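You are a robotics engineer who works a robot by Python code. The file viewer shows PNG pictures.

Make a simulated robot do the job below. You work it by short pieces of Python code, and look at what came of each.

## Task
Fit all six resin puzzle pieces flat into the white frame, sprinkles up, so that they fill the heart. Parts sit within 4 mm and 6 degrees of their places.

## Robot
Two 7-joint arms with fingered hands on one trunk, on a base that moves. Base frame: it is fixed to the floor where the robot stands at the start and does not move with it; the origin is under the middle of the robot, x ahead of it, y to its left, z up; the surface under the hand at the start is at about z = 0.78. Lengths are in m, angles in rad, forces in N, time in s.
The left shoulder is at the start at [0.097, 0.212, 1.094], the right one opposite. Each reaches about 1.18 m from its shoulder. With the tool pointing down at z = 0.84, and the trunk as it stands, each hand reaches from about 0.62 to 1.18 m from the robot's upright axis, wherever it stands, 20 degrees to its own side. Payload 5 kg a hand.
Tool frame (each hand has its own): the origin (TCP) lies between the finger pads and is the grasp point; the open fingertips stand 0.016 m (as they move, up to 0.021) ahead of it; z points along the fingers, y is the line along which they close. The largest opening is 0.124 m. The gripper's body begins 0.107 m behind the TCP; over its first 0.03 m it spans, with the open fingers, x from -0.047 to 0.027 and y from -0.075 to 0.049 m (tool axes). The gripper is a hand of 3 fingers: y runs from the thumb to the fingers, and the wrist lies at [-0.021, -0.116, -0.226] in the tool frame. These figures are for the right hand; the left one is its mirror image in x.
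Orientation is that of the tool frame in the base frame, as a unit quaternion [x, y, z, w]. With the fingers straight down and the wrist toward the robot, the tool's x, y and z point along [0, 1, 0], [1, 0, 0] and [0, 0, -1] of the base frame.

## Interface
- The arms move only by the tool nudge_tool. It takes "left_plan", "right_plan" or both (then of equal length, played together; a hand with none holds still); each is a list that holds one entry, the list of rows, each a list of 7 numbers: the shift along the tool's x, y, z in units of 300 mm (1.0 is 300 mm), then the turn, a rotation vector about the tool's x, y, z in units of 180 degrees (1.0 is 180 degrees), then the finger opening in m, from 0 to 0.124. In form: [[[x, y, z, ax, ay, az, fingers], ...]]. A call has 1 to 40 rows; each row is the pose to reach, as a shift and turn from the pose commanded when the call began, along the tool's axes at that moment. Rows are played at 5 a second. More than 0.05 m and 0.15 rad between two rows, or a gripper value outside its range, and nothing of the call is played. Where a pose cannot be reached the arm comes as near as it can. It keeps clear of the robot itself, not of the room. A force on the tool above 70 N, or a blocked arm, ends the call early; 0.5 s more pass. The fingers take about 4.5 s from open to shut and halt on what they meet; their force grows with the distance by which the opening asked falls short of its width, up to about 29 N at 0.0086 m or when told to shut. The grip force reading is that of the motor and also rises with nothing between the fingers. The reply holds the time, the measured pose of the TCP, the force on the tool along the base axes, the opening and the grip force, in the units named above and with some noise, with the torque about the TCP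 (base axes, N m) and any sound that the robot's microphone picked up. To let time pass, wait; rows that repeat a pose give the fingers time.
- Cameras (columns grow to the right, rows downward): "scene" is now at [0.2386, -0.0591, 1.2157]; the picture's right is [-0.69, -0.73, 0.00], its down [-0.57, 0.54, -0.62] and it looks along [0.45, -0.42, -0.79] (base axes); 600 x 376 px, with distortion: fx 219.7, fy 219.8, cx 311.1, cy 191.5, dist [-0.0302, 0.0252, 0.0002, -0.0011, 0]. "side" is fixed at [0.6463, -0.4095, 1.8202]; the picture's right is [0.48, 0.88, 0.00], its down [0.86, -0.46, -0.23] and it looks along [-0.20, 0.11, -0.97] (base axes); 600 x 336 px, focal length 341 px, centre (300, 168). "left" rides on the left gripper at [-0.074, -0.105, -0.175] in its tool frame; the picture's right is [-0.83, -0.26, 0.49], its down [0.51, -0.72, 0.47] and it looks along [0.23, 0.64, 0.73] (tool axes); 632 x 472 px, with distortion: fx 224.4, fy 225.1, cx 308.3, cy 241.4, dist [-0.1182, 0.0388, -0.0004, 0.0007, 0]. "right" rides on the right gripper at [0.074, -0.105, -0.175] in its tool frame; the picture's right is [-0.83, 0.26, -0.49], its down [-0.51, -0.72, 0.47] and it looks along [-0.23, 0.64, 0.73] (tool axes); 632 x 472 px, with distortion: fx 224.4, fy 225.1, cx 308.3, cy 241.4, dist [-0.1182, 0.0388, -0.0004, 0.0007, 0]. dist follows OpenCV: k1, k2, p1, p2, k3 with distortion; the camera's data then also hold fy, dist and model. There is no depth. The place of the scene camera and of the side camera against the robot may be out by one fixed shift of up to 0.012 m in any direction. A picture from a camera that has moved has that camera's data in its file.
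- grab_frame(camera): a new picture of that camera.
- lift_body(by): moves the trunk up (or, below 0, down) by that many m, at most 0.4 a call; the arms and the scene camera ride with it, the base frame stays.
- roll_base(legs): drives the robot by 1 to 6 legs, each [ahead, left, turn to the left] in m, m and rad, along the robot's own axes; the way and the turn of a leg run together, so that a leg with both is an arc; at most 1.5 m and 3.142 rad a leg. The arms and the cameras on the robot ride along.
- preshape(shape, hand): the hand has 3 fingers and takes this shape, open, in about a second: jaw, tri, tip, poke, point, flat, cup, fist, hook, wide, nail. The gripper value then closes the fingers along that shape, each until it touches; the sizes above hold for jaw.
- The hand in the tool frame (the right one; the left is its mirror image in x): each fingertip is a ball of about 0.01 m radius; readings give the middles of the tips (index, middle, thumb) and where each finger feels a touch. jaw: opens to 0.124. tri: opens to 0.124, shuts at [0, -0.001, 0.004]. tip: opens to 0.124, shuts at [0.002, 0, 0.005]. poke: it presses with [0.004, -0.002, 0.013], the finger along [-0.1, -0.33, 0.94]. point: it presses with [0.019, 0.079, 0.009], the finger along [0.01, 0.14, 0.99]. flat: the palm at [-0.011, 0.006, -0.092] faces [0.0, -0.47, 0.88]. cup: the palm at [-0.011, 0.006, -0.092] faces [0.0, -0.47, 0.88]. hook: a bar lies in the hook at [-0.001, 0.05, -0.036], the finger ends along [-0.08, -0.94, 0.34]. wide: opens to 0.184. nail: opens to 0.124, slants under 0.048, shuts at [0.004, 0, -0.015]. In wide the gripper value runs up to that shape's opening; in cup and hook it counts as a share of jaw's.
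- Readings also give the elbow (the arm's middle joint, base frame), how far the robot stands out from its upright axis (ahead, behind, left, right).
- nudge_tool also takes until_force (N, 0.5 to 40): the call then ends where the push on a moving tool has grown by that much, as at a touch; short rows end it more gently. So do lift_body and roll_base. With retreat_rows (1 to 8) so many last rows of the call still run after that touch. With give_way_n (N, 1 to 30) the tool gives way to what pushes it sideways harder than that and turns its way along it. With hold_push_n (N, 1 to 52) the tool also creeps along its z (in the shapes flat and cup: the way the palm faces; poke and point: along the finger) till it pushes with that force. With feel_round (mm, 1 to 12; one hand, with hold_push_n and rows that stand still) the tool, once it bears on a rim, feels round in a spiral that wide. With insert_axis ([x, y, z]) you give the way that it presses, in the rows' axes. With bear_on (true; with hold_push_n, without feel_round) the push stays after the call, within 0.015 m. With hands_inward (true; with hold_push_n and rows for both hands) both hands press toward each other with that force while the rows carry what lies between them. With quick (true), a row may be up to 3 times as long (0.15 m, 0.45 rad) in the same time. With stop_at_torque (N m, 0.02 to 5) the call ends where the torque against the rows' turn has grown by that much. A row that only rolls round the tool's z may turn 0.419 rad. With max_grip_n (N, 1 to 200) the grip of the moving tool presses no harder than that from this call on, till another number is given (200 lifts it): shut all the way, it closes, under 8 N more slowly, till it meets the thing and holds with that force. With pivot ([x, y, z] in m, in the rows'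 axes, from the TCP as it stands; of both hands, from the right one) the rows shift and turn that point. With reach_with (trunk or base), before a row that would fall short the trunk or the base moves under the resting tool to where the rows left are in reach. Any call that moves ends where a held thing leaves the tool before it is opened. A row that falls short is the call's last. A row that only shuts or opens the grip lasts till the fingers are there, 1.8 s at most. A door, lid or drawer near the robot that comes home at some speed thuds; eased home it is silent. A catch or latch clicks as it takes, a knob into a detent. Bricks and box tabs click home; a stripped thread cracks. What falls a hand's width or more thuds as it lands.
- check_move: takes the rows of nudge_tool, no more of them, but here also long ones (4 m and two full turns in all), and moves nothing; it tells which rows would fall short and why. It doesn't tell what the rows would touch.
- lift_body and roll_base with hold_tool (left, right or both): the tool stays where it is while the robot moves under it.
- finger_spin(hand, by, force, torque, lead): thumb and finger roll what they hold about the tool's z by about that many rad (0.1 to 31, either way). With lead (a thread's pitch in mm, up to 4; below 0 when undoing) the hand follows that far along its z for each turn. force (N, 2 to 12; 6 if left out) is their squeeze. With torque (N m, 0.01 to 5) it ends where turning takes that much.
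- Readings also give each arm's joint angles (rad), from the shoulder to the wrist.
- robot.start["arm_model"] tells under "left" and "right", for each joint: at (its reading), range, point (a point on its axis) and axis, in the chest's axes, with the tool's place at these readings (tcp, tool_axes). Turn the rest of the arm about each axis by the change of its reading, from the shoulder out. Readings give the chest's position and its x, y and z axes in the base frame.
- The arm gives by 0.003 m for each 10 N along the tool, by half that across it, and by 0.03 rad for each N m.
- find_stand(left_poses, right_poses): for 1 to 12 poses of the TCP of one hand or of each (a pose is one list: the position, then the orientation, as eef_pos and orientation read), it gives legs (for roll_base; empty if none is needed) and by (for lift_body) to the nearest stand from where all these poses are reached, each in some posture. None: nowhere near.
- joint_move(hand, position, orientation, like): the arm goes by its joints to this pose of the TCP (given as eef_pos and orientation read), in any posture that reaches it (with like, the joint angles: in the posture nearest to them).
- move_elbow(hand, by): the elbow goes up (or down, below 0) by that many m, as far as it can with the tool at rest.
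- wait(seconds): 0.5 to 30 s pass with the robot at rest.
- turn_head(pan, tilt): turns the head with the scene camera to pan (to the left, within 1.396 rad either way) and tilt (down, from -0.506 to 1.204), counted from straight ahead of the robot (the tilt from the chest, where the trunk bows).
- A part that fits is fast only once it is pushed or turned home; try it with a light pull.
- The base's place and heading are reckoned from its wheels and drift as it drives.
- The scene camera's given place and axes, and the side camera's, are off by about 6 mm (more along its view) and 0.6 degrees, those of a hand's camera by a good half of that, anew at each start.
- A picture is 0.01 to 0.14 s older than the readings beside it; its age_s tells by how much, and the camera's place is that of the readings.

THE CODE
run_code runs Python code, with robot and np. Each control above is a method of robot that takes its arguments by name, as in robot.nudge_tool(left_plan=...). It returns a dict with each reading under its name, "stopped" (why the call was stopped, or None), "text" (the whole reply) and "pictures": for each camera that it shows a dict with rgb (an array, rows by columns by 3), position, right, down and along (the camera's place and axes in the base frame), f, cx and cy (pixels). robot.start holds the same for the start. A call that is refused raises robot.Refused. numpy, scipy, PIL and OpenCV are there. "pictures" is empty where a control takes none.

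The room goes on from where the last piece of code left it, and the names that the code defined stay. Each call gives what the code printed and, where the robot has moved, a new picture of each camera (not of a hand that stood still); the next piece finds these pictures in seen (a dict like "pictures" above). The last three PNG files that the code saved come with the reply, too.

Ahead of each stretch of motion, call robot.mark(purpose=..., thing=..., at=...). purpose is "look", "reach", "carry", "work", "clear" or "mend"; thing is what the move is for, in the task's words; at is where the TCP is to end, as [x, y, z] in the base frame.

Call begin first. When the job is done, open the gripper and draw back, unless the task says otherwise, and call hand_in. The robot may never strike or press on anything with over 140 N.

Request:
begin()

```text
The code runs in /workdir/runs/start0.
clock: 0.0
left_eef_pos: [0.5944, -0.0941, 1.019]
left_orientation: [0.707, 0.707, 0.0, 0.0]
left_wrist_force: [0.0, -0.1, 0.1]
left_wrist_torque: [0.01, -0.02, 0.01]
left_width: 0.1238
left_gripper_force: 0.0
left_shape: jaw
left_fingertips: [[-0.0087, 0.0712, 0.0032], [0.0164, 0.0715, 0.005], [0.0004, -0.0716, 0.0017]]
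left_joint angles: [2.162, 0.33, -1.173, 2.159, 1.075, -2.011, 1.587]
left_elbow: [0.5584, 0.3323, 1.0923]
right_eef_pos: [0.4485, -0.5425, 1.0238]
right_orientation: [0.707, 0.707, 0.0, 0.0]
right_wrist_force: [0.8, 1.2, 0.7]
right_wrist_torque: [0.01, -0.02, 0.01]
right_width: 0.1236
right_gripper_force: 0.1
right_shape: jaw
right_fingertips: [[0.0087, 0.0711, 0.0043], [-0.0162, 0.0717, 0.0045], [-0.0002, -0.0716, 0.0025]]
right_joint angles: [0.241, 1.126, 1.152, 2.278, 1.45, -1.775, 0.298]
right_elbow: [0.0474, -0.6556, 0.9242]
trunk travel left (down, up): [-0.282, 0.281]
robot x, y, heading: [-0.0012, -0.0014, -0.002]
stands out: [0.689, 0.296, 0.419, 0.738]
chest position: [0.0809, 0.0002, 1.1063]
chest axes: [[0.8111, 0.0, -0.585], [0.0, 1.0, 0.0], [0.585, 0.0, 0.8111]]
head pan, tilt: [-0.756, 0.904]
at 0 s; pictures: scene, right, left, side
```

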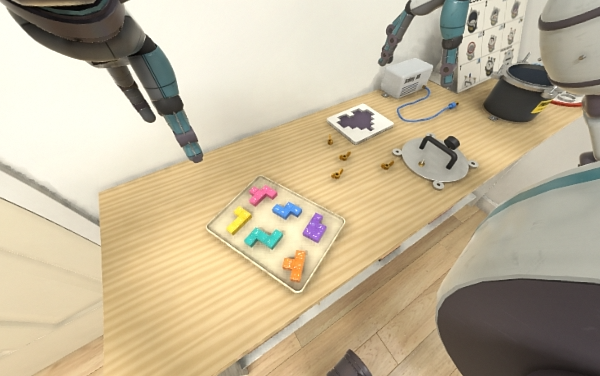

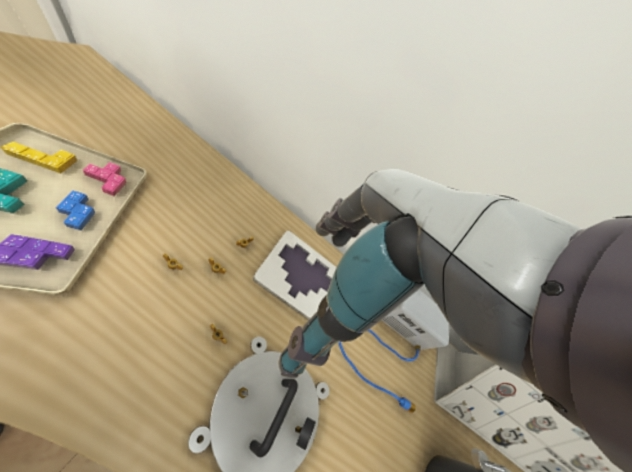

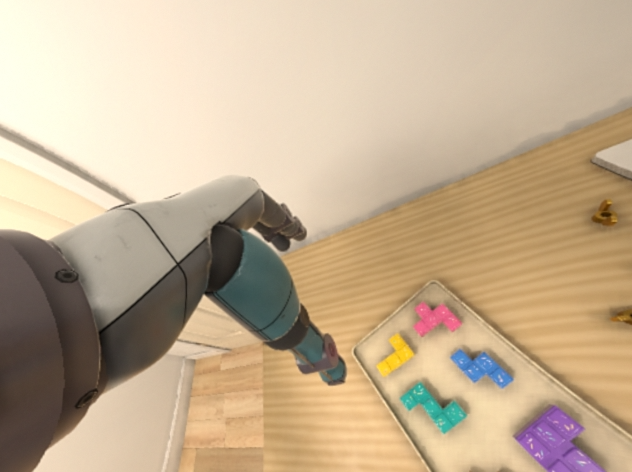

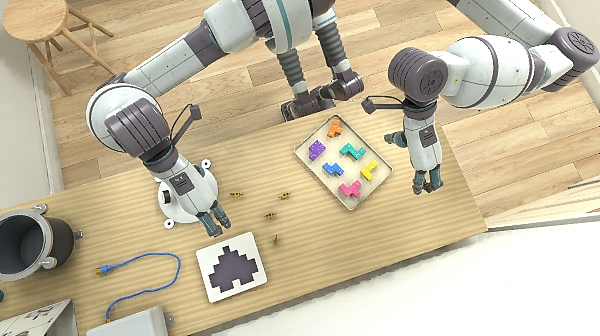

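```python
import numpy as np, cv2, json
from PIL import Image
S=robot.start
print(S.keys())
for k,v in S['pictures'].items():
    print(k,{a:(b if a!='rgb' else b.shape) for a,b in v.items()})
print(S['arm_model'])
def crop(p,x0,y0,x1,y1,s,name):
    im=p['rgb'] if isinstance(p,dict) else p
    c=cv2.resize(np.ascontiguousarray(im[y0:y1,x0:x1]),None,fx=s,fy=s,interpolation=cv2.INTER_CUBIC)
    Image.fromarray(c).save(name)
P0=S['pictures']
crop(P0['side'],280,100,410,220,8,'a.png')
crop(P0['side'],180,215,290,315,9,'b.png')
crop(P0['scene'],195,165,355,300,7,'c.png')
```

```text
dict_keys(['stopped', 'text', 'clock', 'left_eef_pos', 'left_orientation', 'left_wrist_force', 'left_wrist_torque', 'left_width', 'left_gripper_force', 'left_shape', 'left_fingertips', 'left_joint angles', 'left_elbow', 'right_eef_pos', 'right_orientation', 'right_wrist_force', 'right_wrist_torque', 'right_width', 'right_gripper_force', 'right_shape', 'right_fingertips', 'right_joint angles', 'right_elbow', 'trunk travel left (down, up)', 'robot x, y, heading', 'stands out', 'chest position', 'chest axes', 'head pan, tilt', 'pictures', 'arm_model'])
scene {'position': array([ 0.2386, -0.0591,  1.2157]), 'right': array([-0.6852, -0.7283,  0.    ]), 'down': array([-0.5726,  0.5387, -0.6181]), 'along': array([ 0.4501, -0.4235, -0.7861]), 'f': 219.7, 'cx': 311.1, 'cy': 191.5, 'fy': 219.8, 'dist': array([-0.0302,  0.0252,  0.0002, -0.0011,  0.    ]), 'model': 'radial', 'age_s': 0.039, 'rgb': (376, 600, 3)}
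right {'position': array([ 0.3455, -0.4686,  1.1972]), 'right': array([ 0.2626, -0.8305,  0.4913]), 'down': array([-0.7216, -0.5071, -0.4714]), 'along': array([ 0.6405, -0.2306, -0.7324]), 'f': 224.4, 'cx': 308.3, 'cy': 241.4, 'fy': 225.1, 'dist': array([-0.1182,  0.0388, -0.0004,  0.0007,  0.    ]), 'model': 'radial', 'age_s': 0.044, 'rgb': (472, 632, 3)}
left {'position': array([ 0.4891, -0.1667,  1.1943]), 'right': array([-0.2616, -0.8308, -0.4913]), 'down': array([-0.7223,  0.5061, -0.4714]), 'along': array([ 0.6403,  0.2316, -0.7325]), 'f': 224.4, 'cx': 308.3, 'cy': 241.4, 'fy': 225.1, 'dist': array([-0.1182,  0.0388, -0.0004,  0.0007,  0.    ]), 'model': 'radial', 'age_s': 0.022, 'rgb': (472, 632, 3)}
side {'position': array([ 0.6463, -0.4095,  1.8202]), 'right': array([0.4762, 0.8793, 0.    ]), 'down': array([ 0.8555, -0.4633, -0.231 ]), 'along': array([-0.2031,  0.11  , -0.9729]), 'f': 341.0, 'cx': 300.0, 'cy': 168.0, 'age_s': 0.042, 'rgb': (336, 600, 3)}
{'left': {'at': [2.16159, 0.32934, -1.17321, 2.15967, 1.07425, -2.0101, 1.58581], 'range': [[-1.15192, 2.96706], [-0.40143, 2.56563], [-2.56563, 2.56563], [0.03491, 2.51327], [-2.86234, 2.86234], [-2.00713, 2.00713], [-3.00197, 3.00197]], 'point': [[0.02, 0.1279, 0.0], [0.02, 0.2117, 0.0], [0.1328, 0.2581, 0.0756], [0.3971, 0.3351, 0.2697], [0.3633, 0.1994, 0.3111], [0.2401, -0.0724, 0.3449], [0.2927, -0.0723, 0.3286]], 'axis': [[0.0, -1.0, 0.0], [-0.5571, 0.0, 0.8305], [-0.7859, -0.3234, -0.5271], [0.6176, -0.3664, -0.6959], [0.41, 0.9051, -0.1127], [-0.296, 0.0152, -0.9551], [-0.9552, -0.0004, 0.296]], 'slides': [False, False, False, False, False, False, False], 'tcp': [0.4659, -0.0936, 0.2297], 'tool_axes': [[-0.0003, 1.0, 0.0002], [0.8113, 0.0001, 0.5847], [0.5847, 0.0003, -0.8113]]}, 'right': {'at': [0.2412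, 1.12609, 1.15279, 2.278, 1.45002, -1.775, 0.29828], 'range': [[-1.15192, 2.96706], [-0.40143, 2.56563], [-2.56563, 2.56563], [0.03491, 2.51327], [-2.86234, 2.86234], [-2.00713, 2.00713], [-3.00197, 3.00197]], 'point': [[0.02, -0.128, 0.0], [0.02, -0.2117, 0.0], [0.0347, -0.3413, -0.06], [0.0762, -0.6577, -0.1676], [0.0954, -0.6509, -0.0233], [0.1203, -0.5645, 0.2633], [0.1729, -0.5645, 0.247]], 'axis': [[0.0, -1.0, 0.0], [-0.9711, 0.0, -0.2389], [0.1028, -0.9027, -0.4178], [-0.975, -0.1747, 0.1376], [0.0831, 0.2877, 0.9541], [0.0872, -0.9559, 0.2806], [0.9553, 0.0003, -0.2958]], 'slides': [False, False, False, False, False, False, False], 'tcp': [0.3462, -0.5431, 0.1481], 'tool_axes': [[-0.0003, 1.0, 0.0001], [0.8111, 0.0002, 0.5849], [0.5849, 0.0003, -0.8111]]}}
at 0 s; pictures: a.png, b.png, c.png
```

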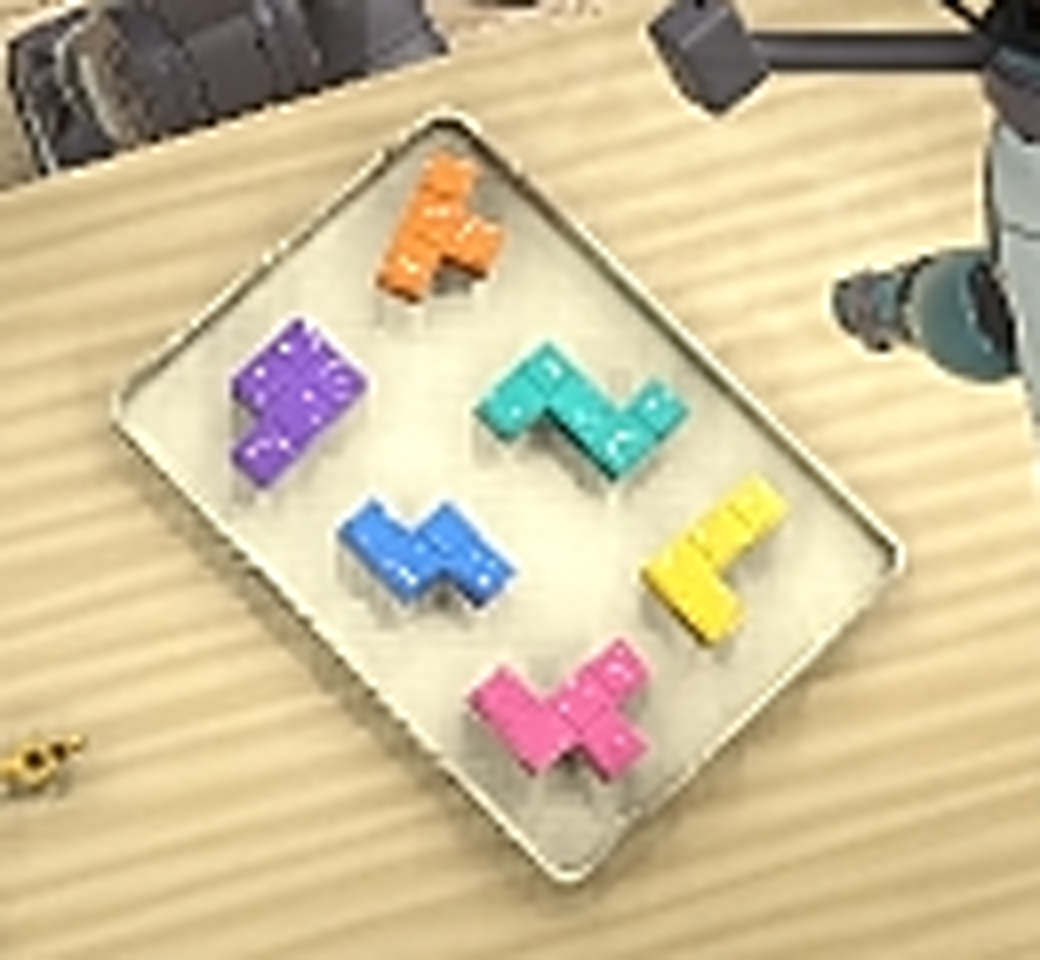

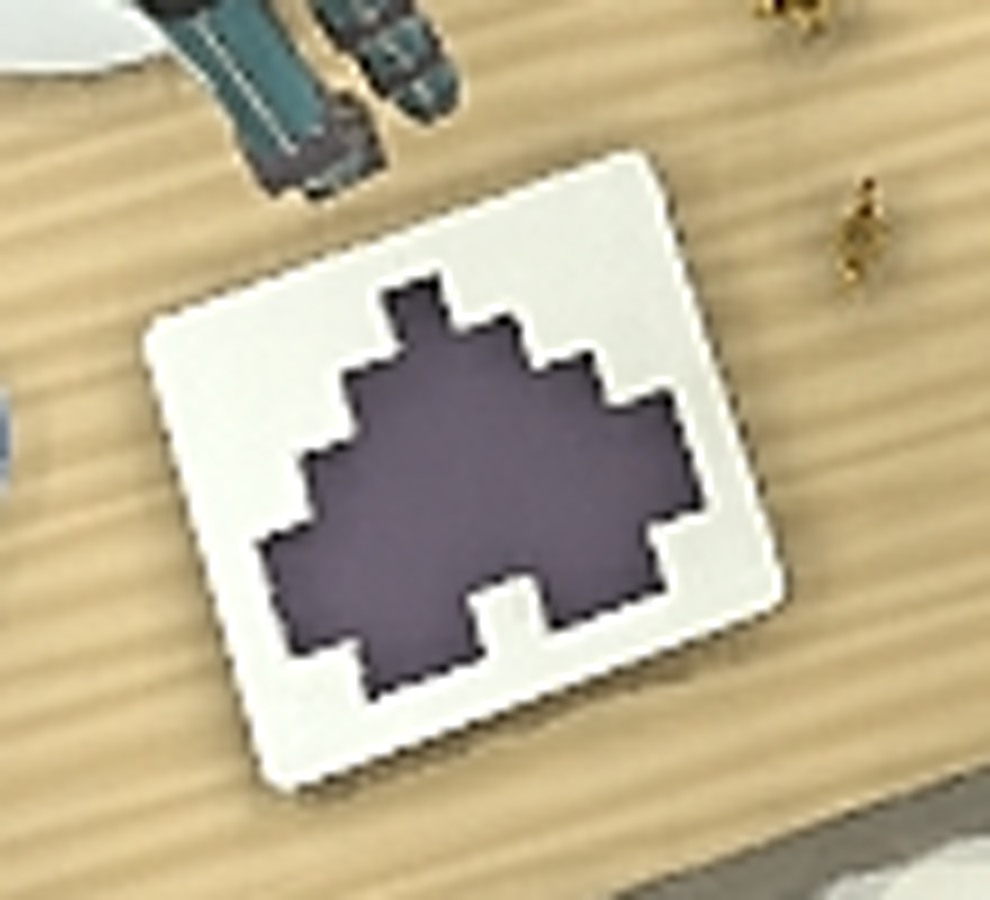

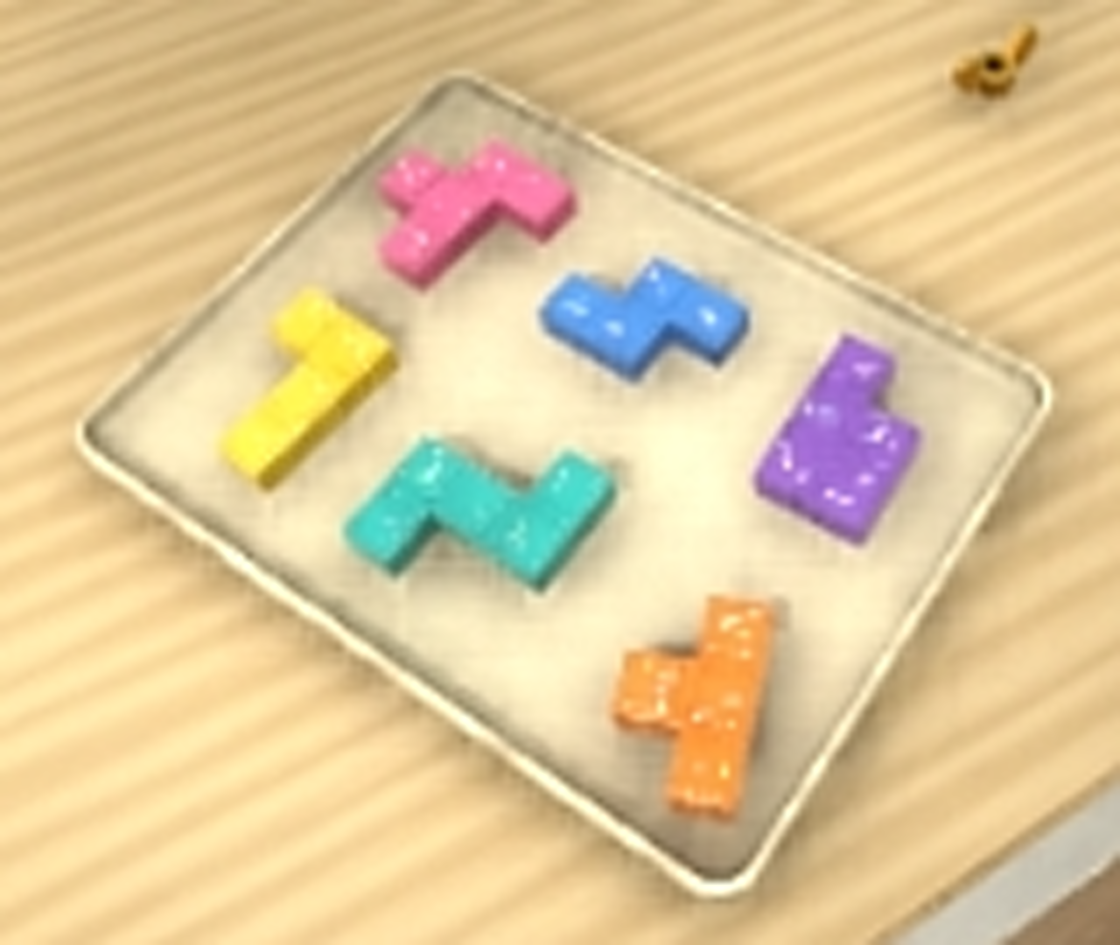

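```python
def grab(cam,n=6):
    ims=[];
    for i in range(n):
        r=robot.grab_frame(camera=cam)
        p=r['pictures'][cam]; ims.append(p['rgb'].astype(np.float32))
    q=dict(p); q['rgb']=np.clip(np.mean(ims,0)+0.5,0,255).astype(np.uint8); q['rgbf']=np.mean(ims,0)
    return q
r=robot.grab_frame(camera='left'); print(r.keys(), r['text'])
A={c:grab(c) for c in ['scene','side','left','right']}
crop(A['left'],340,270,632,472,4,'a.png')
crop(A['right'],0,115,160,305,6,'b.png')
crop(A['right'],240,215,350,325,9,'c.png')
for c in A: print(c,A[c]['position'],A[c]['along'])
```

```text
dict_keys(['stopped', 'text', 'taken', 'pictures']) taken
scene [ 0.2386 -0.0591  1.2157] [ 0.4501 -0.4235 -0.7861]
side [ 0.6463 -0.4095  1.8202] [-0.2031  0.11   -0.9729]
left [ 0.4891 -0.1667  1.1943] [ 0.6403  0.2316 -0.7325]
right [ 0.3455 -0.4686  1.1972] [ 0.6405 -0.2306 -0.7324]
at 0 s; pictures: a.png, b.png, c.png
```

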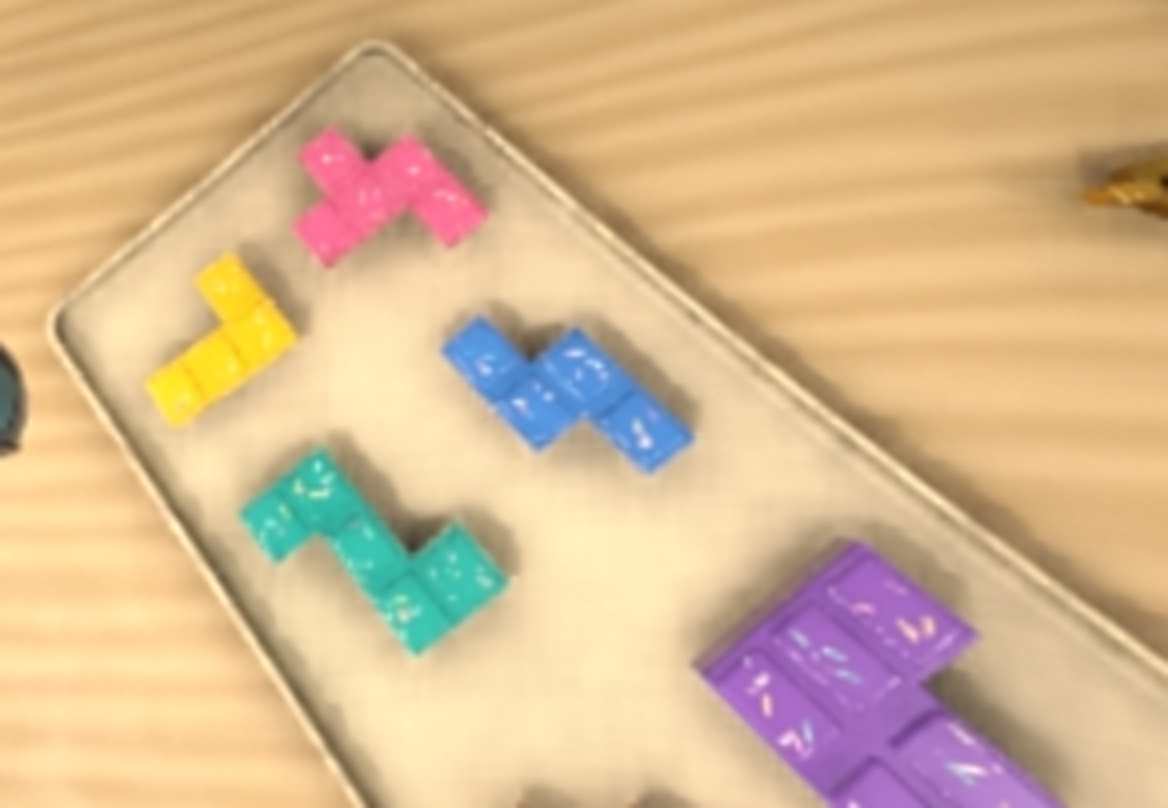

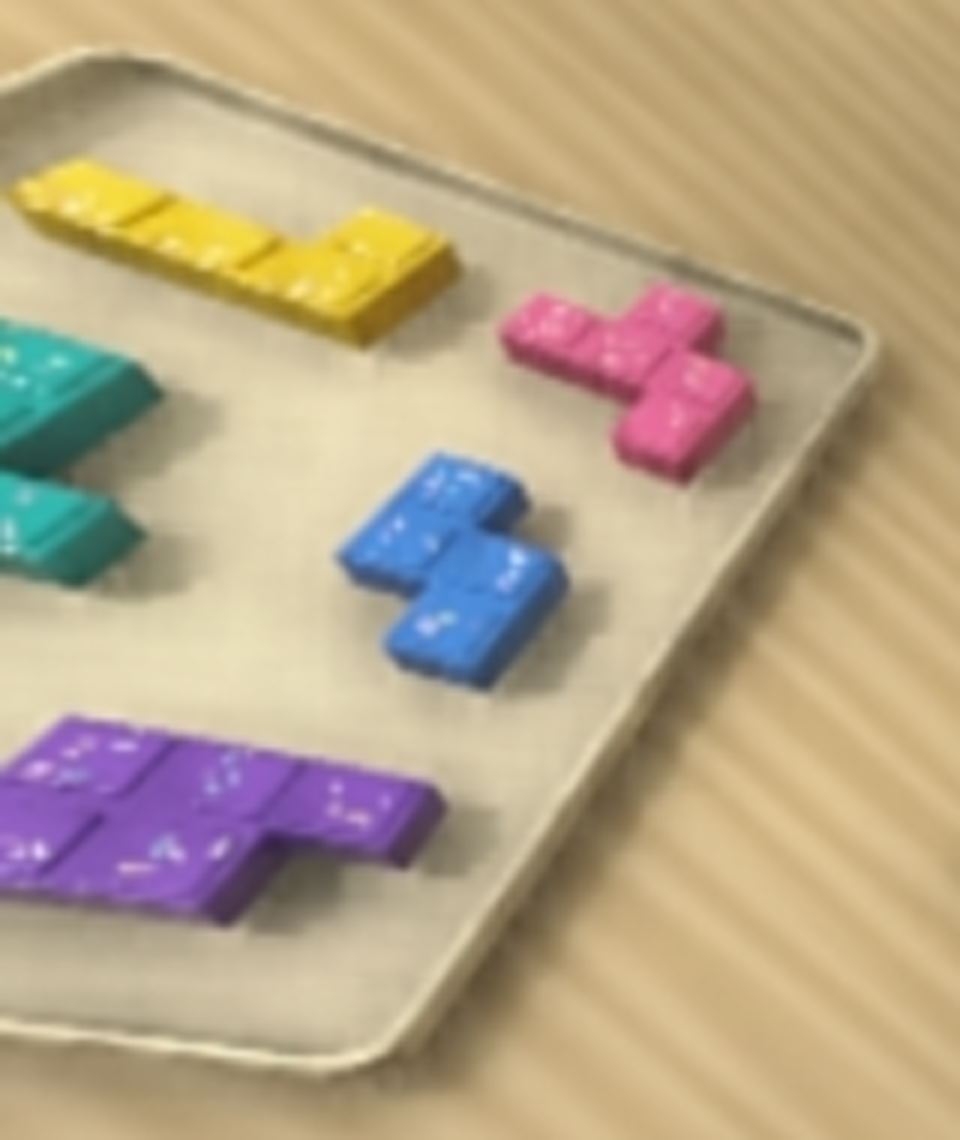

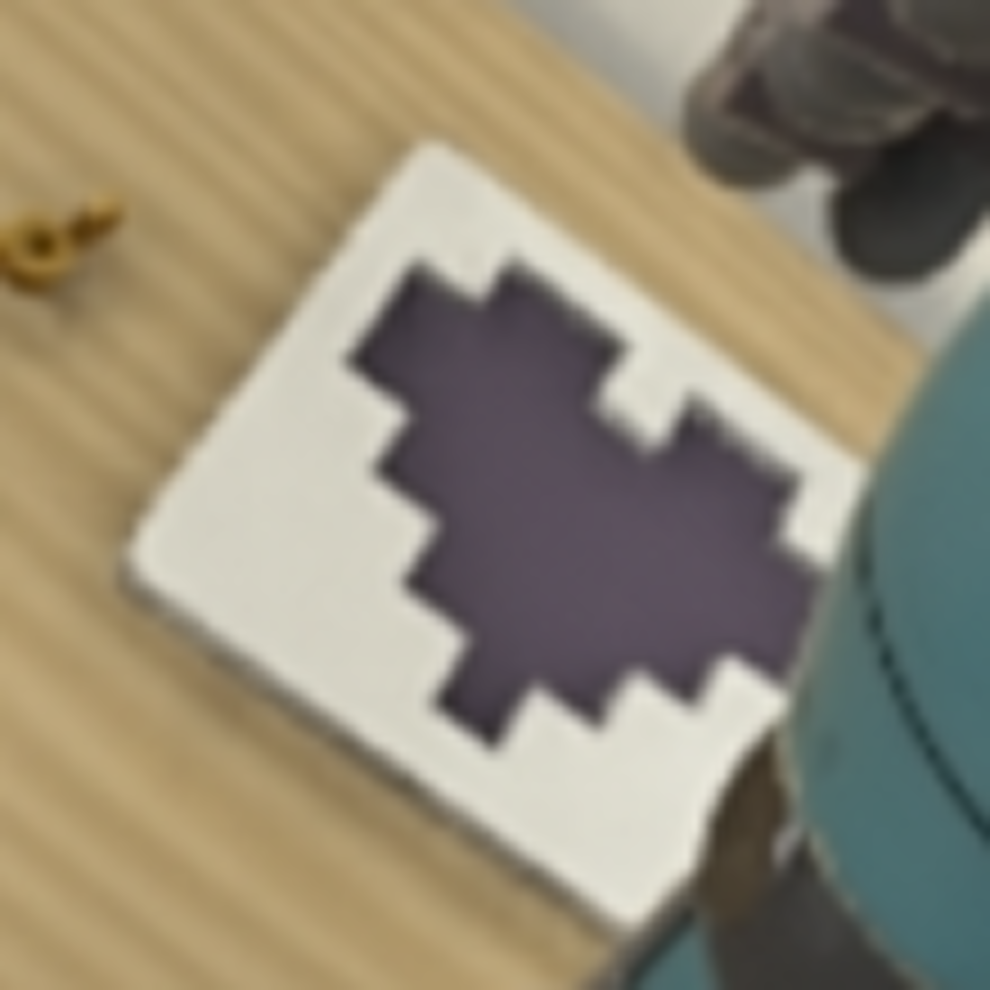

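```python
def Rcam(p): 
    R=np.array([p['right'],p['down'],p['along']],float)
    u,s,vt=np.linalg.svd(R); return u@vt
def proj(p,X):
    X=np.asarray(X,float); d=(X-p['position'])@Rcam(p).T
    x=d[...,0]/d[...,2]; y=d[...,1]/d[...,2]
    if 'dist' in p:
        k1,k2,p1,p2,k3=p['dist']; r2=x*x+y*y; g=1+k1*r2+k2*r2*r2+k3*r2**3
        x,y=x*g+2*p1*x*y+p2*(r2+2*x*x), y*g+p1*(r2+2*y*y)+2*p2*x*y
    return np.stack([p['f']*x+p['cx'],p.get('fy',p['f'])*y+p['cy']],-1)
def ray(p,uv):
    uv=np.asarray(uv,float); xd=(uv[...,0]-p['cx'])/p['f']; yd=(uv[...,1]-p['cy'])/p.get('fy',p['f'])
    x,y=xd.copy(),yd.copy()
    if 'dist' in p:
        k1,k2,p1,p2,k3=p['dist']
        for i in range(100):
            r2=x*x+y*y; g=1+k1*r2+k2*r2*r2+k3*r2**3
            ex=x*g+2*p1*x*y+p2*(r2+2*x*x)-xd; ey=y*g+p1*(r2+2*y*y)+2*p2*x*y-yd
            x=x-0.6*ex; y=y-0.6*ey
    return np.stack([x,y,np.ones_like(x)],-1)@Rcam(p)
def onz(p,uv,z):
    d=ray(p,uv); t=(z-p['position'][2])/d[...,2]; return p['position']+d*t[...,None]
def ortho(p,xc,yc,half,z,res=0.0004):
    # picture: up = +x, left = +y
    n=int(2*half/res); i,j=np.mgrid[0:n,0:n]
    X=np.stack([xc+half-(i+.5)*res,yc+half-(j+.5)*res,np.full(i.shape,z)],-1)
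    uv=proj(p,X).astype(np.float32)
    return cv2.remap(p['rgb'],uv[...,0],uv[...,1],cv2.INTER_CUBIC)
print(onz(A['side'],[345,162],0.79),onz(A['side'],[232,268],0.79))
ims=[ortho(A[c],0.48,-0.17,0.17,0.79,0.0006) for c in A]
Image.fromarray(np.vstack([np.hstack(ims[:2]),np.hstack(ims[2:])])).save('a.png')
ims=[ortho(A[c],0.59,-0.59,0.12,0.785,0.0004) for c in A]
Image.fromarray(np.vstack([np.hstack(ims[:2]),np.hstack(ims[2:])])).save('b.png')
Image.fromarray(ortho(A['side'],0.45,-0.4,0.8,0.78,0.0015)).save('c.png')
```

```text
[ 0.48113598 -0.16047732  0.79      ] [ 0.59958273 -0.60868602  0.79      ]
at 0 s; pictures: a.png, b.png, c.png
```

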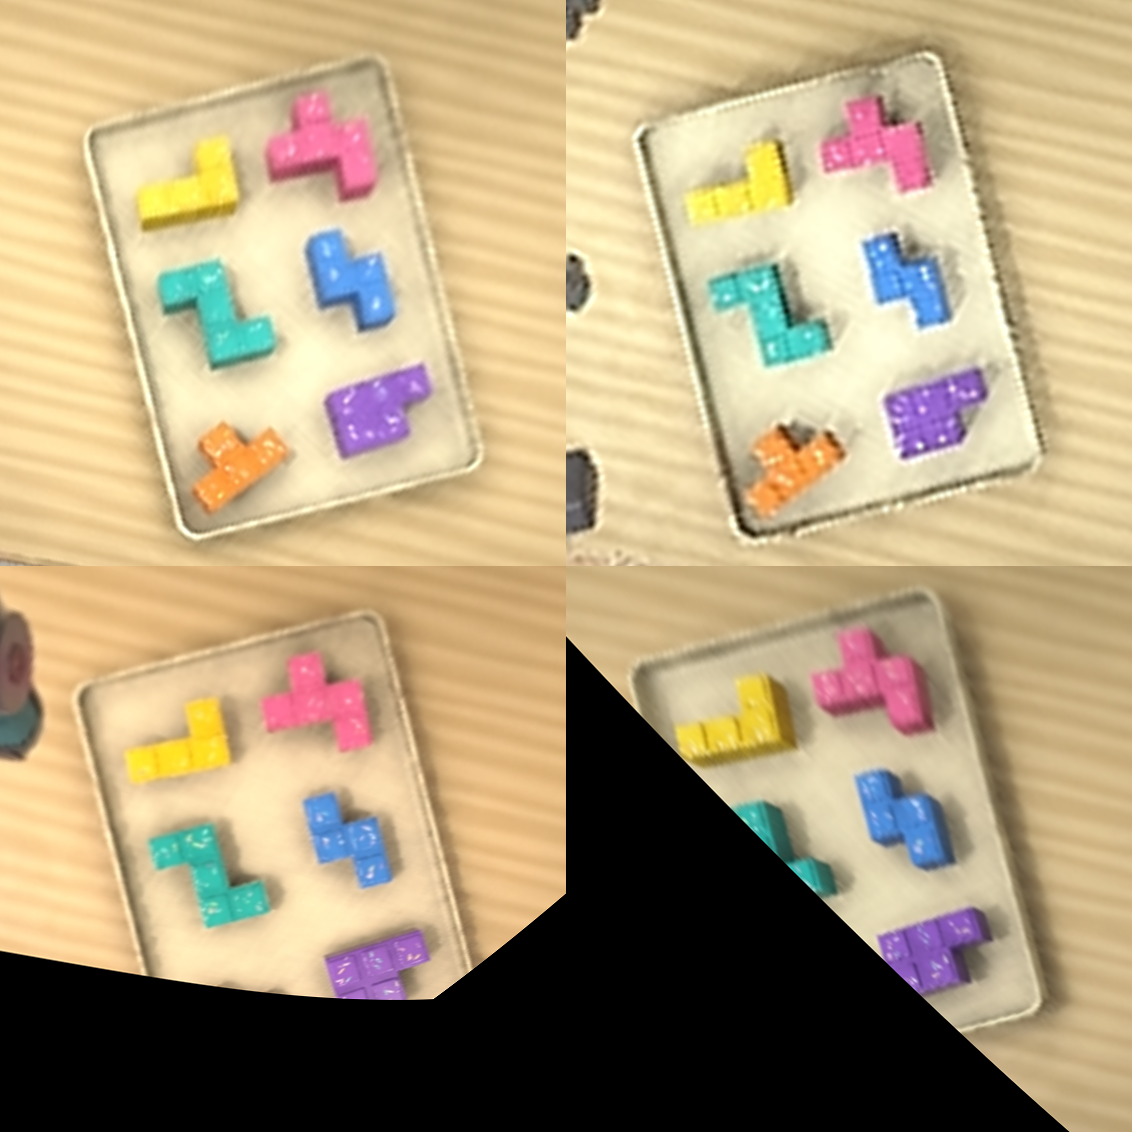

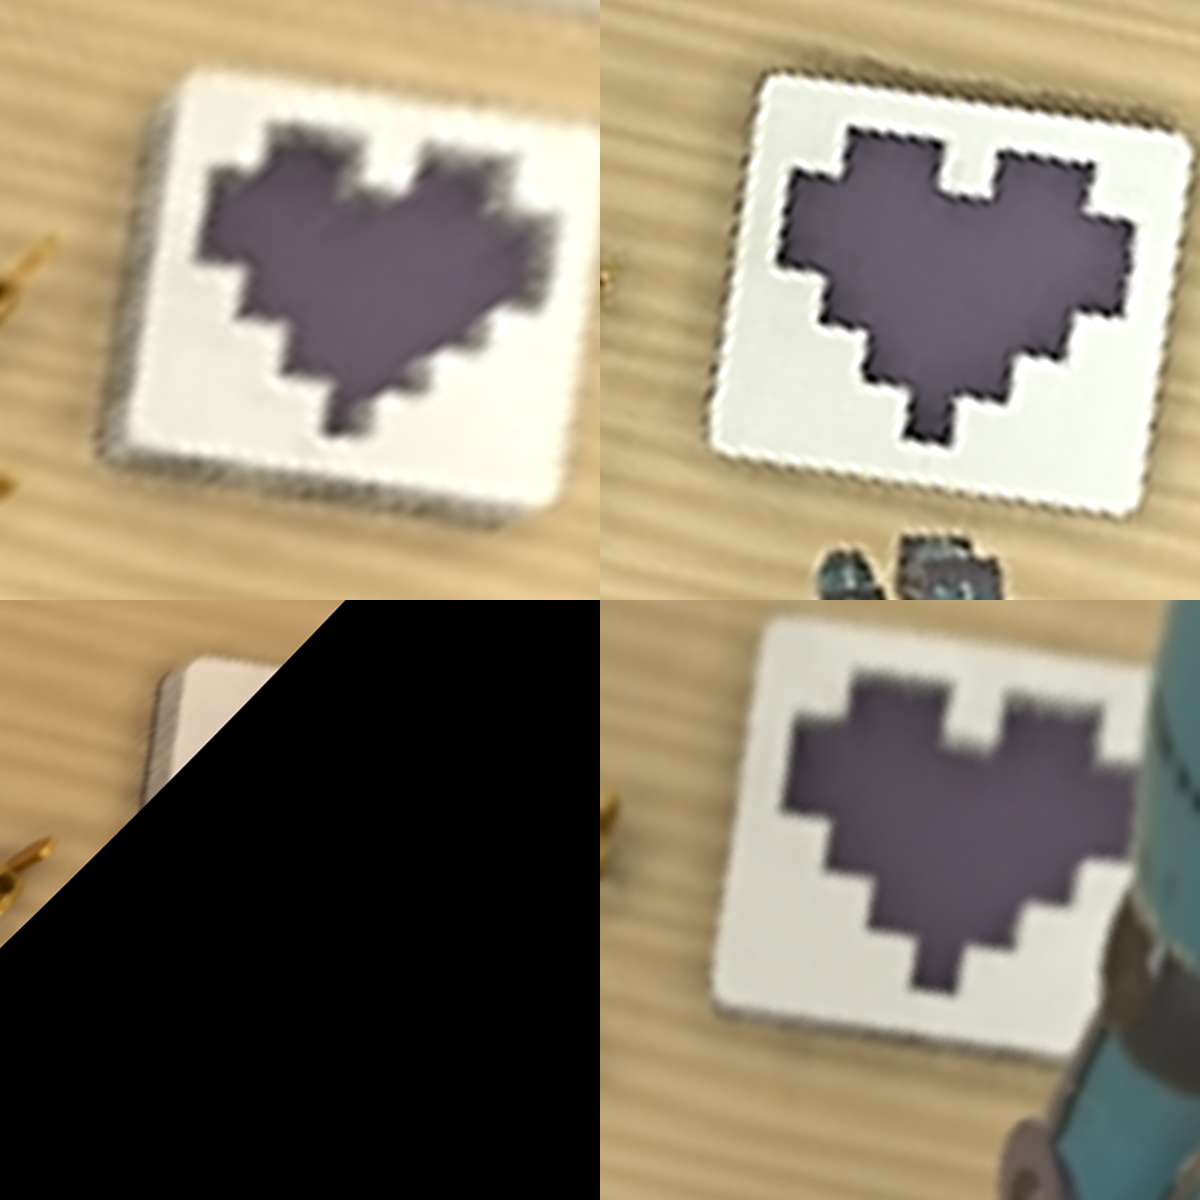

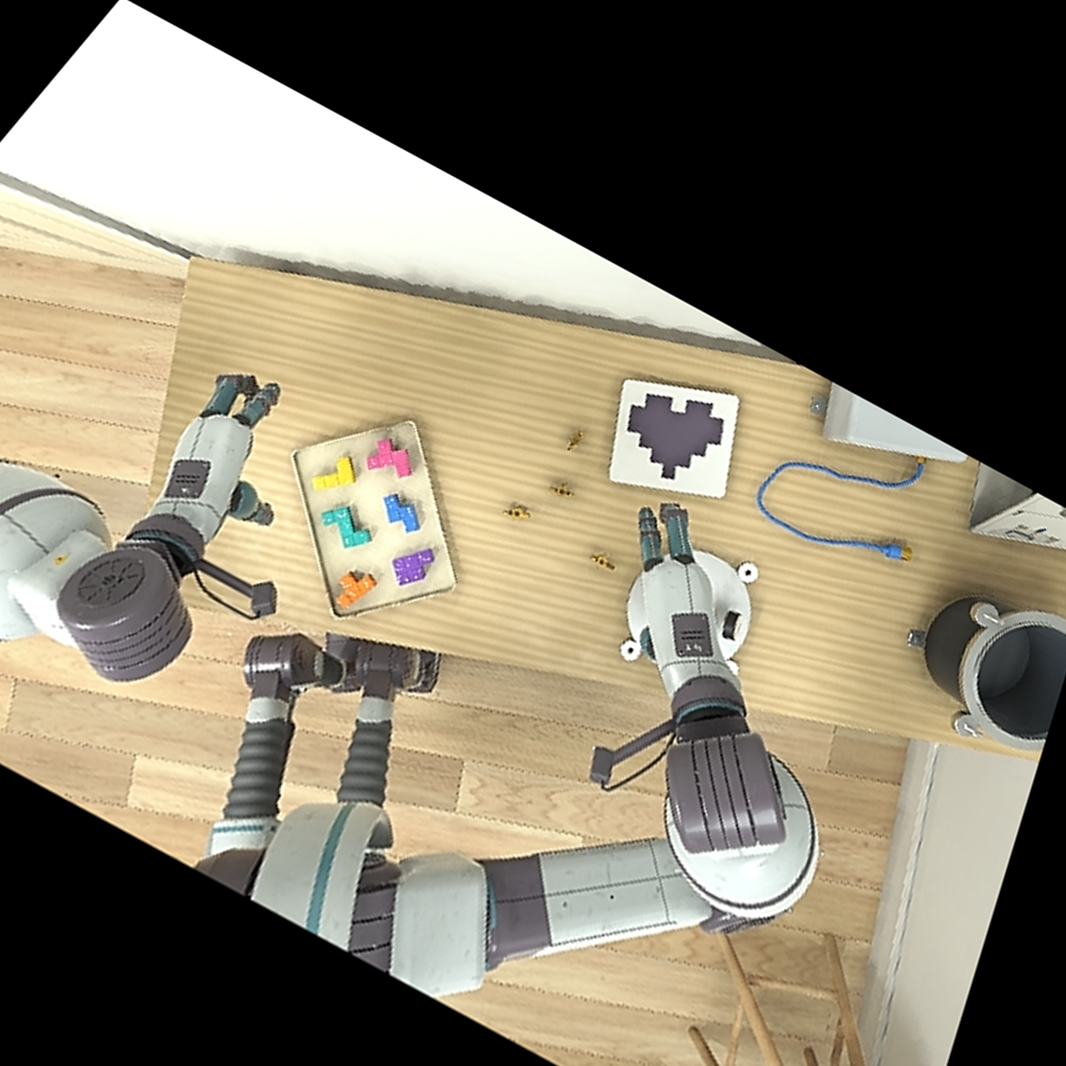

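```python
SH={'yellow':[(0,0),(1,0),(2,0),(2,1)],'pink':[(0,1),(1,1),(2,1),(1,2),(2,0)],'teal':[(0,2),(1,2),(1,1),(1,0),(2,0)],
'blue':[(0,2),(0,1),(1,1),(1,0)],'purple':[(0,0),(1,0),(0,1),(1,1),(2,1)],'orange':[(0,0),(1,0),(2,0),(1,1)]}
HEART=[(3,0)]+[(c,1) for c in range(2,5)]+[(c,2) for c in range(1,6)]+[(c,3) for c in range(7)]+[(c,4) for c in range(7)]+[(c,5) for c in (1,2,4,5)]
def rot(cs,k):
    for _ in range(k): cs=[(-r,c) for c,r in cs]
    return cs
sols=[]
def solve(free,left,cur):
    if not free: sols.append(dict(cur)); return
    t=min(free)
    for n in left:
        seen_=set()
        for k in range(4):
            cs=rot(SH[n],k); m=min(cs); pl=[(c-m[0]+t[0],r-m[1]+t[1]) for c,r in cs]
            fs=frozenset(pl)
            if fs in seen_: continue
            seen_.add(fs)
            if fs<=free:
                cur[n]=(k,pl); solve(free-fs,[x for x in left if x!=n],cur); del cur[n]
solve(frozenset(HEART),list(SH),{})
L={'yellow':'Y','pink':'K','teal':'T','blue':'B','purple':'P','orange':'O'}
for s in sols:
    print({n:s[n][0]*90 for n in s})
    for r_ in range(5,-1,-1):
        print(' '.join(next((L[n] for n in s if (c,r_) in s[n][1]),'.') for c in range(7)))
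crop(A['scene'],315,95,405,150,12,'a.png')
crop(A['left'],572,125,632,195,14,'b.png')
Image.fromarray(cv2.resize(A['scene']['rgb'],None,fx=2.5,fy=2.5,interpolation=cv2.INTER_CUBIC)).save('c.png')
```

```text
{'purple': 270, 'teal': 0, 'pink': 180, 'yellow': 0, 'orange': 90, 'blue': 0}
. T T . O B .
P P T O O B B
P P T T O Y B
. P K Y Y Y .
. . K K K . .
. . . K . . .
at 0 s; pictures: a.png, b.png, c.png
```

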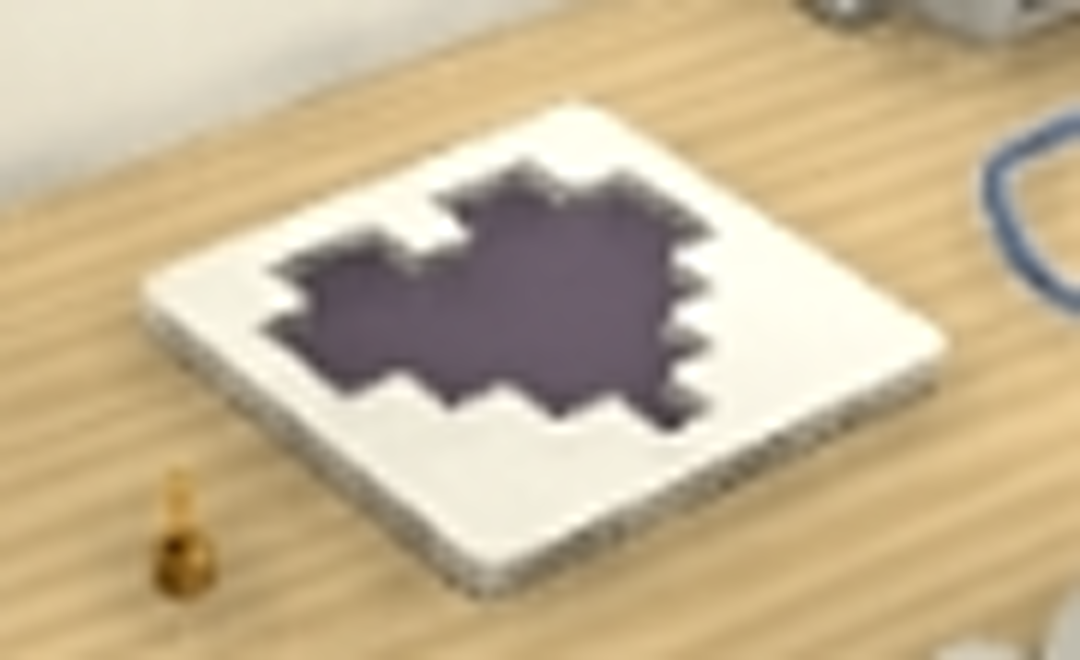

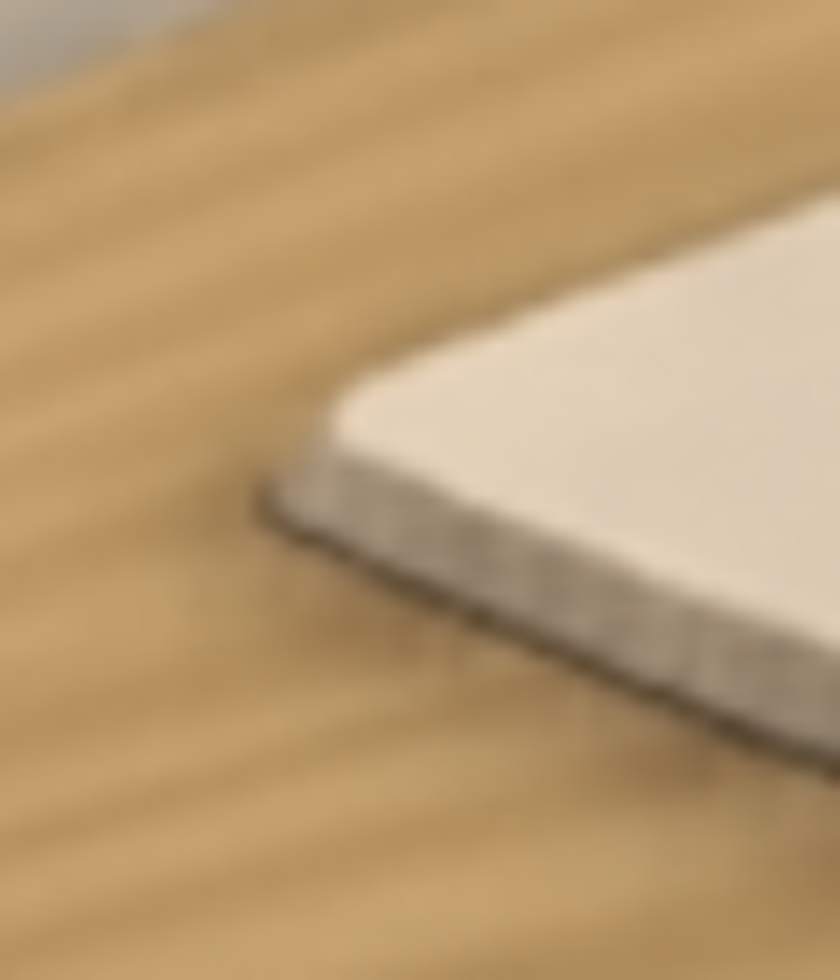

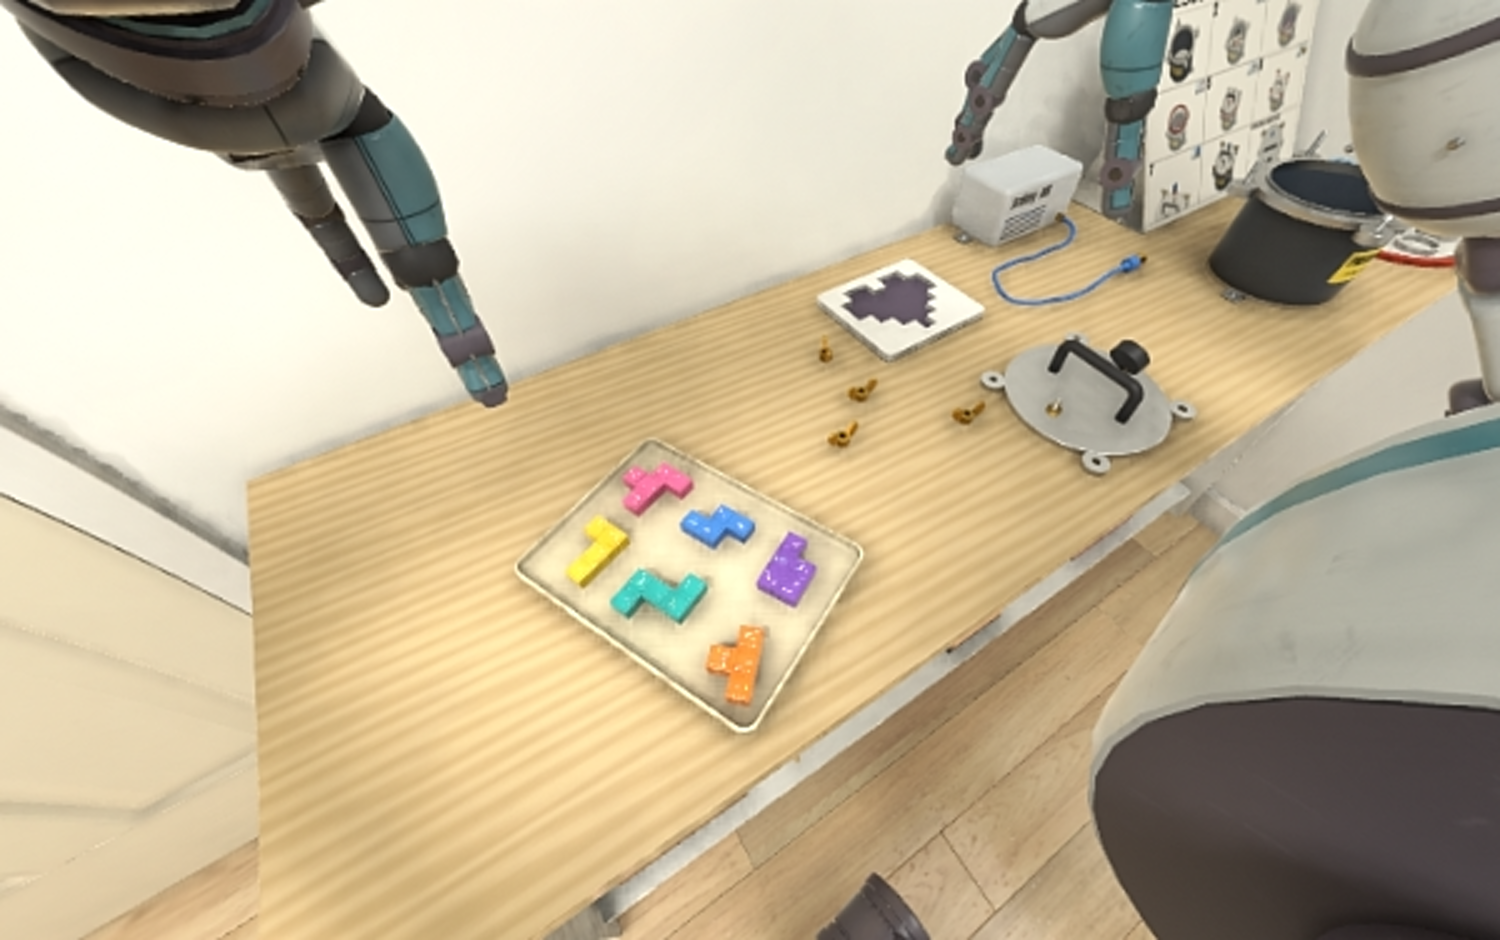

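```python
from scipy.spatial.transform import Rotation as Ro
from scipy.optimize import least_squares
AM=S['arm_model']
def rodr(a,t):
    K=np.array([[0,-a[2],a[1]],[a[2],0,-a[0]],[-a[1],a[0],0]]); return np.eye(3)+np.sin(t)*K+(1-np.cos(t))*K@K
def fk(h,q,jac=False):
    m=AM[h]; R=np.eye(3); t=np.zeros(3); pts=[]; axs=[]
    for i in range(7):
        a=np.array(m['axis'][i]); a/=np.linalg.norm(a); p=np.array(m['point'][i])
        pts.append(R@p+t); axs.append(R@a)
        Ri=rodr(a,q[i]-m['at'][i]); t=R@(p-Ri@p)+t; R=R@Ri
    P=R@np.array(m['tcp'])+t; RT=R@np.array(m['tool_axes']).T
    if jac:
        J=np.array([np.r_[np.cross(a,P-p),a] for a,p in zip(axs,pts)]).T
        return P,RT,J,pts
    return P,RT,pts
def Ryaw(psi):
    c,s=np.cos(np.radians(psi)),np.sin(np.radians(psi)); return np.array([[-s,c,0],[c,s,0],[0,0,-1.]]).T
CP=np.array(S['chest position']); CR=np.array(S['chest axes']).T
def ik(h,P,R,q0,cp=None,cr=None,it=60):
    cp=CP if cp is None else cp; cr=CR if cr is None else cr
    Pc=cr.T@(np.array(P)-cp); Rc=cr.T@R; rg=np.array(AM[h]['range']); q=np.array(q0,float); mid=rg.mean(1); hw=(rg[:,1]-rg[:,0])/2
    for i in range(it):
        p,r,J,pts=fk(h,q,True)
        e=np.r_[Pc-p,Ro.from_matrix(Rc@r.T).as_rotvec()]
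        Ji=J.T@np.linalg.inv(J@J.T+1e-4*np.eye(6))
        g=-((q-mid)/hw)**7/hw*(0.6 if i<it-8 else 0)
        dq=Ji@e+(np.eye(7)-Ji@J)@g
        dq*=min(1,0.3/max(1e-9,abs(dq).max())); q=np.clip(q+dq,rg[:,0],rg[:,1])
    p,r,pts=fk(h,q); e=np.r_[Pc-p,0.3*Ro.from_matrix(Rc@r.T).as_rotvec()]
    return q,np.linalg.norm(e),np.min(hw-abs(q-mid)),cr@pts[3]+cp
p,r,_=fk('right',S['right_joint angles']); print(CR@p+CP, (CR@r).round(3))
pts_={'pink':(0.565,-0.19),'yellow':(0.54,-0.115),'orange':(0.37,-0.14),'purple':(0.405,-0.22),'frame':(0.60,-0.61)}
for back in (0,0.25):
  for h in ('right','left'):
    for n,xy in pts_.items():
        out={}
        for sg in (1,-1):
            q=np.array(S[h+'_joint angles'])
            for psi in range(0,sg*181,sg*30):
                q,e,mg,el=ik(h,[xy[0]+back,xy[1],0.79],Ryaw(psi),q,it=30); out[psi]=('%.2f'%mg if e<0.002 else ' -- ')
        print(back,h,n.ljust(7),' '.join(out[k] for k in sorted(out)))
```

```text
[ 0.44836669 -0.54280277  1.02350313] [[-0.001  1.    -0.001]
 [ 1.     0.001  0.   ]
 [ 0.    -0.001 -1.   ]]
0 right pink     --   --   --   --  0.14 0.04 0.02 0.09 0.22 0.37 0.43 0.30 0.19
0 right yellow   --   --   --   --   --  0.03  --  0.02 0.14 0.28 0.33 0.21 0.10
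0 right orange   --   --   --   --   --   --   --   --   --   --  0.01 0.09 0.13
0 right purple   --   --   --   --   --   --   --   --   --  0.02 0.12 0.18 0.19
0 right frame    --  0.10 0.36 0.53 0.44 0.46 0.56 0.73 0.74 0.39 0.17 0.08 0.04
0 left pink    0.40 0.59 0.72 0.55 0.42 0.37 0.40 0.32 0.11  --   --   --   -- 
0 left yellow  0.43 0.61 0.56 0.40 0.27 0.21 0.24 0.31 0.03  --   --   --   -- 
0 left orange  0.48 0.36 0.22 0.07  --   --  0.05 0.00  --   --   --   --   -- 
0 left purple  0.45 0.57 0.41 0.26 0.17 0.17 0.26 0.14  --   --   --   --   -- 
0 left frame    --   --   --   --   --   --   --   --   --   --   --   --   -- 
0.25 right pink     --   --   --   --  0.02 0.14 0.22 0.27 0.27 0.20 0.07  --   -- 
0.25 right yellow   --   --   --   --   --  0.04 0.15 0.21 0.21 0.15 0.03  --   -- 
0.25 right orange   --   --   --   --  0.04 0.16 0.15 0.21 0.34 0.38 0.29 0.17 0.06
0.25 right purple   --   --   --  0.08 0.17 0.24 0.23 0.31 0.46 0.46 0.36 0.23 0.13
0.25 right frame    --  0.00 0.15 0.28 0.38 0.43 0.51 0.42 0.24  --   --   --   -- 
0.25 left pink     --  0.24 0.45 0.60 0.67 0.66 0.57 0.38 0.26 0.12  --   --   -- 
0.25 left yellow  0.13 0.33 0.59 0.77 0.84 0.80 0.56 0.38 0.30 0.23  --   --   -- 
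0.25 left orange  0.36 0.53 0.79 0.63 0.48 0.41 0.43 0.34 0.21  --   --   --   -- 
0.25 left purple  0.30 0.49 0.61 0.71 0.67 0.61 0.45 0.34 0.24 0.00  --   --   -- 
0.25 left frame    --   --   --   --   --   --   --   --   --   --   --   --   --
at 0 s; pictures: none, as the robot has not moved
```

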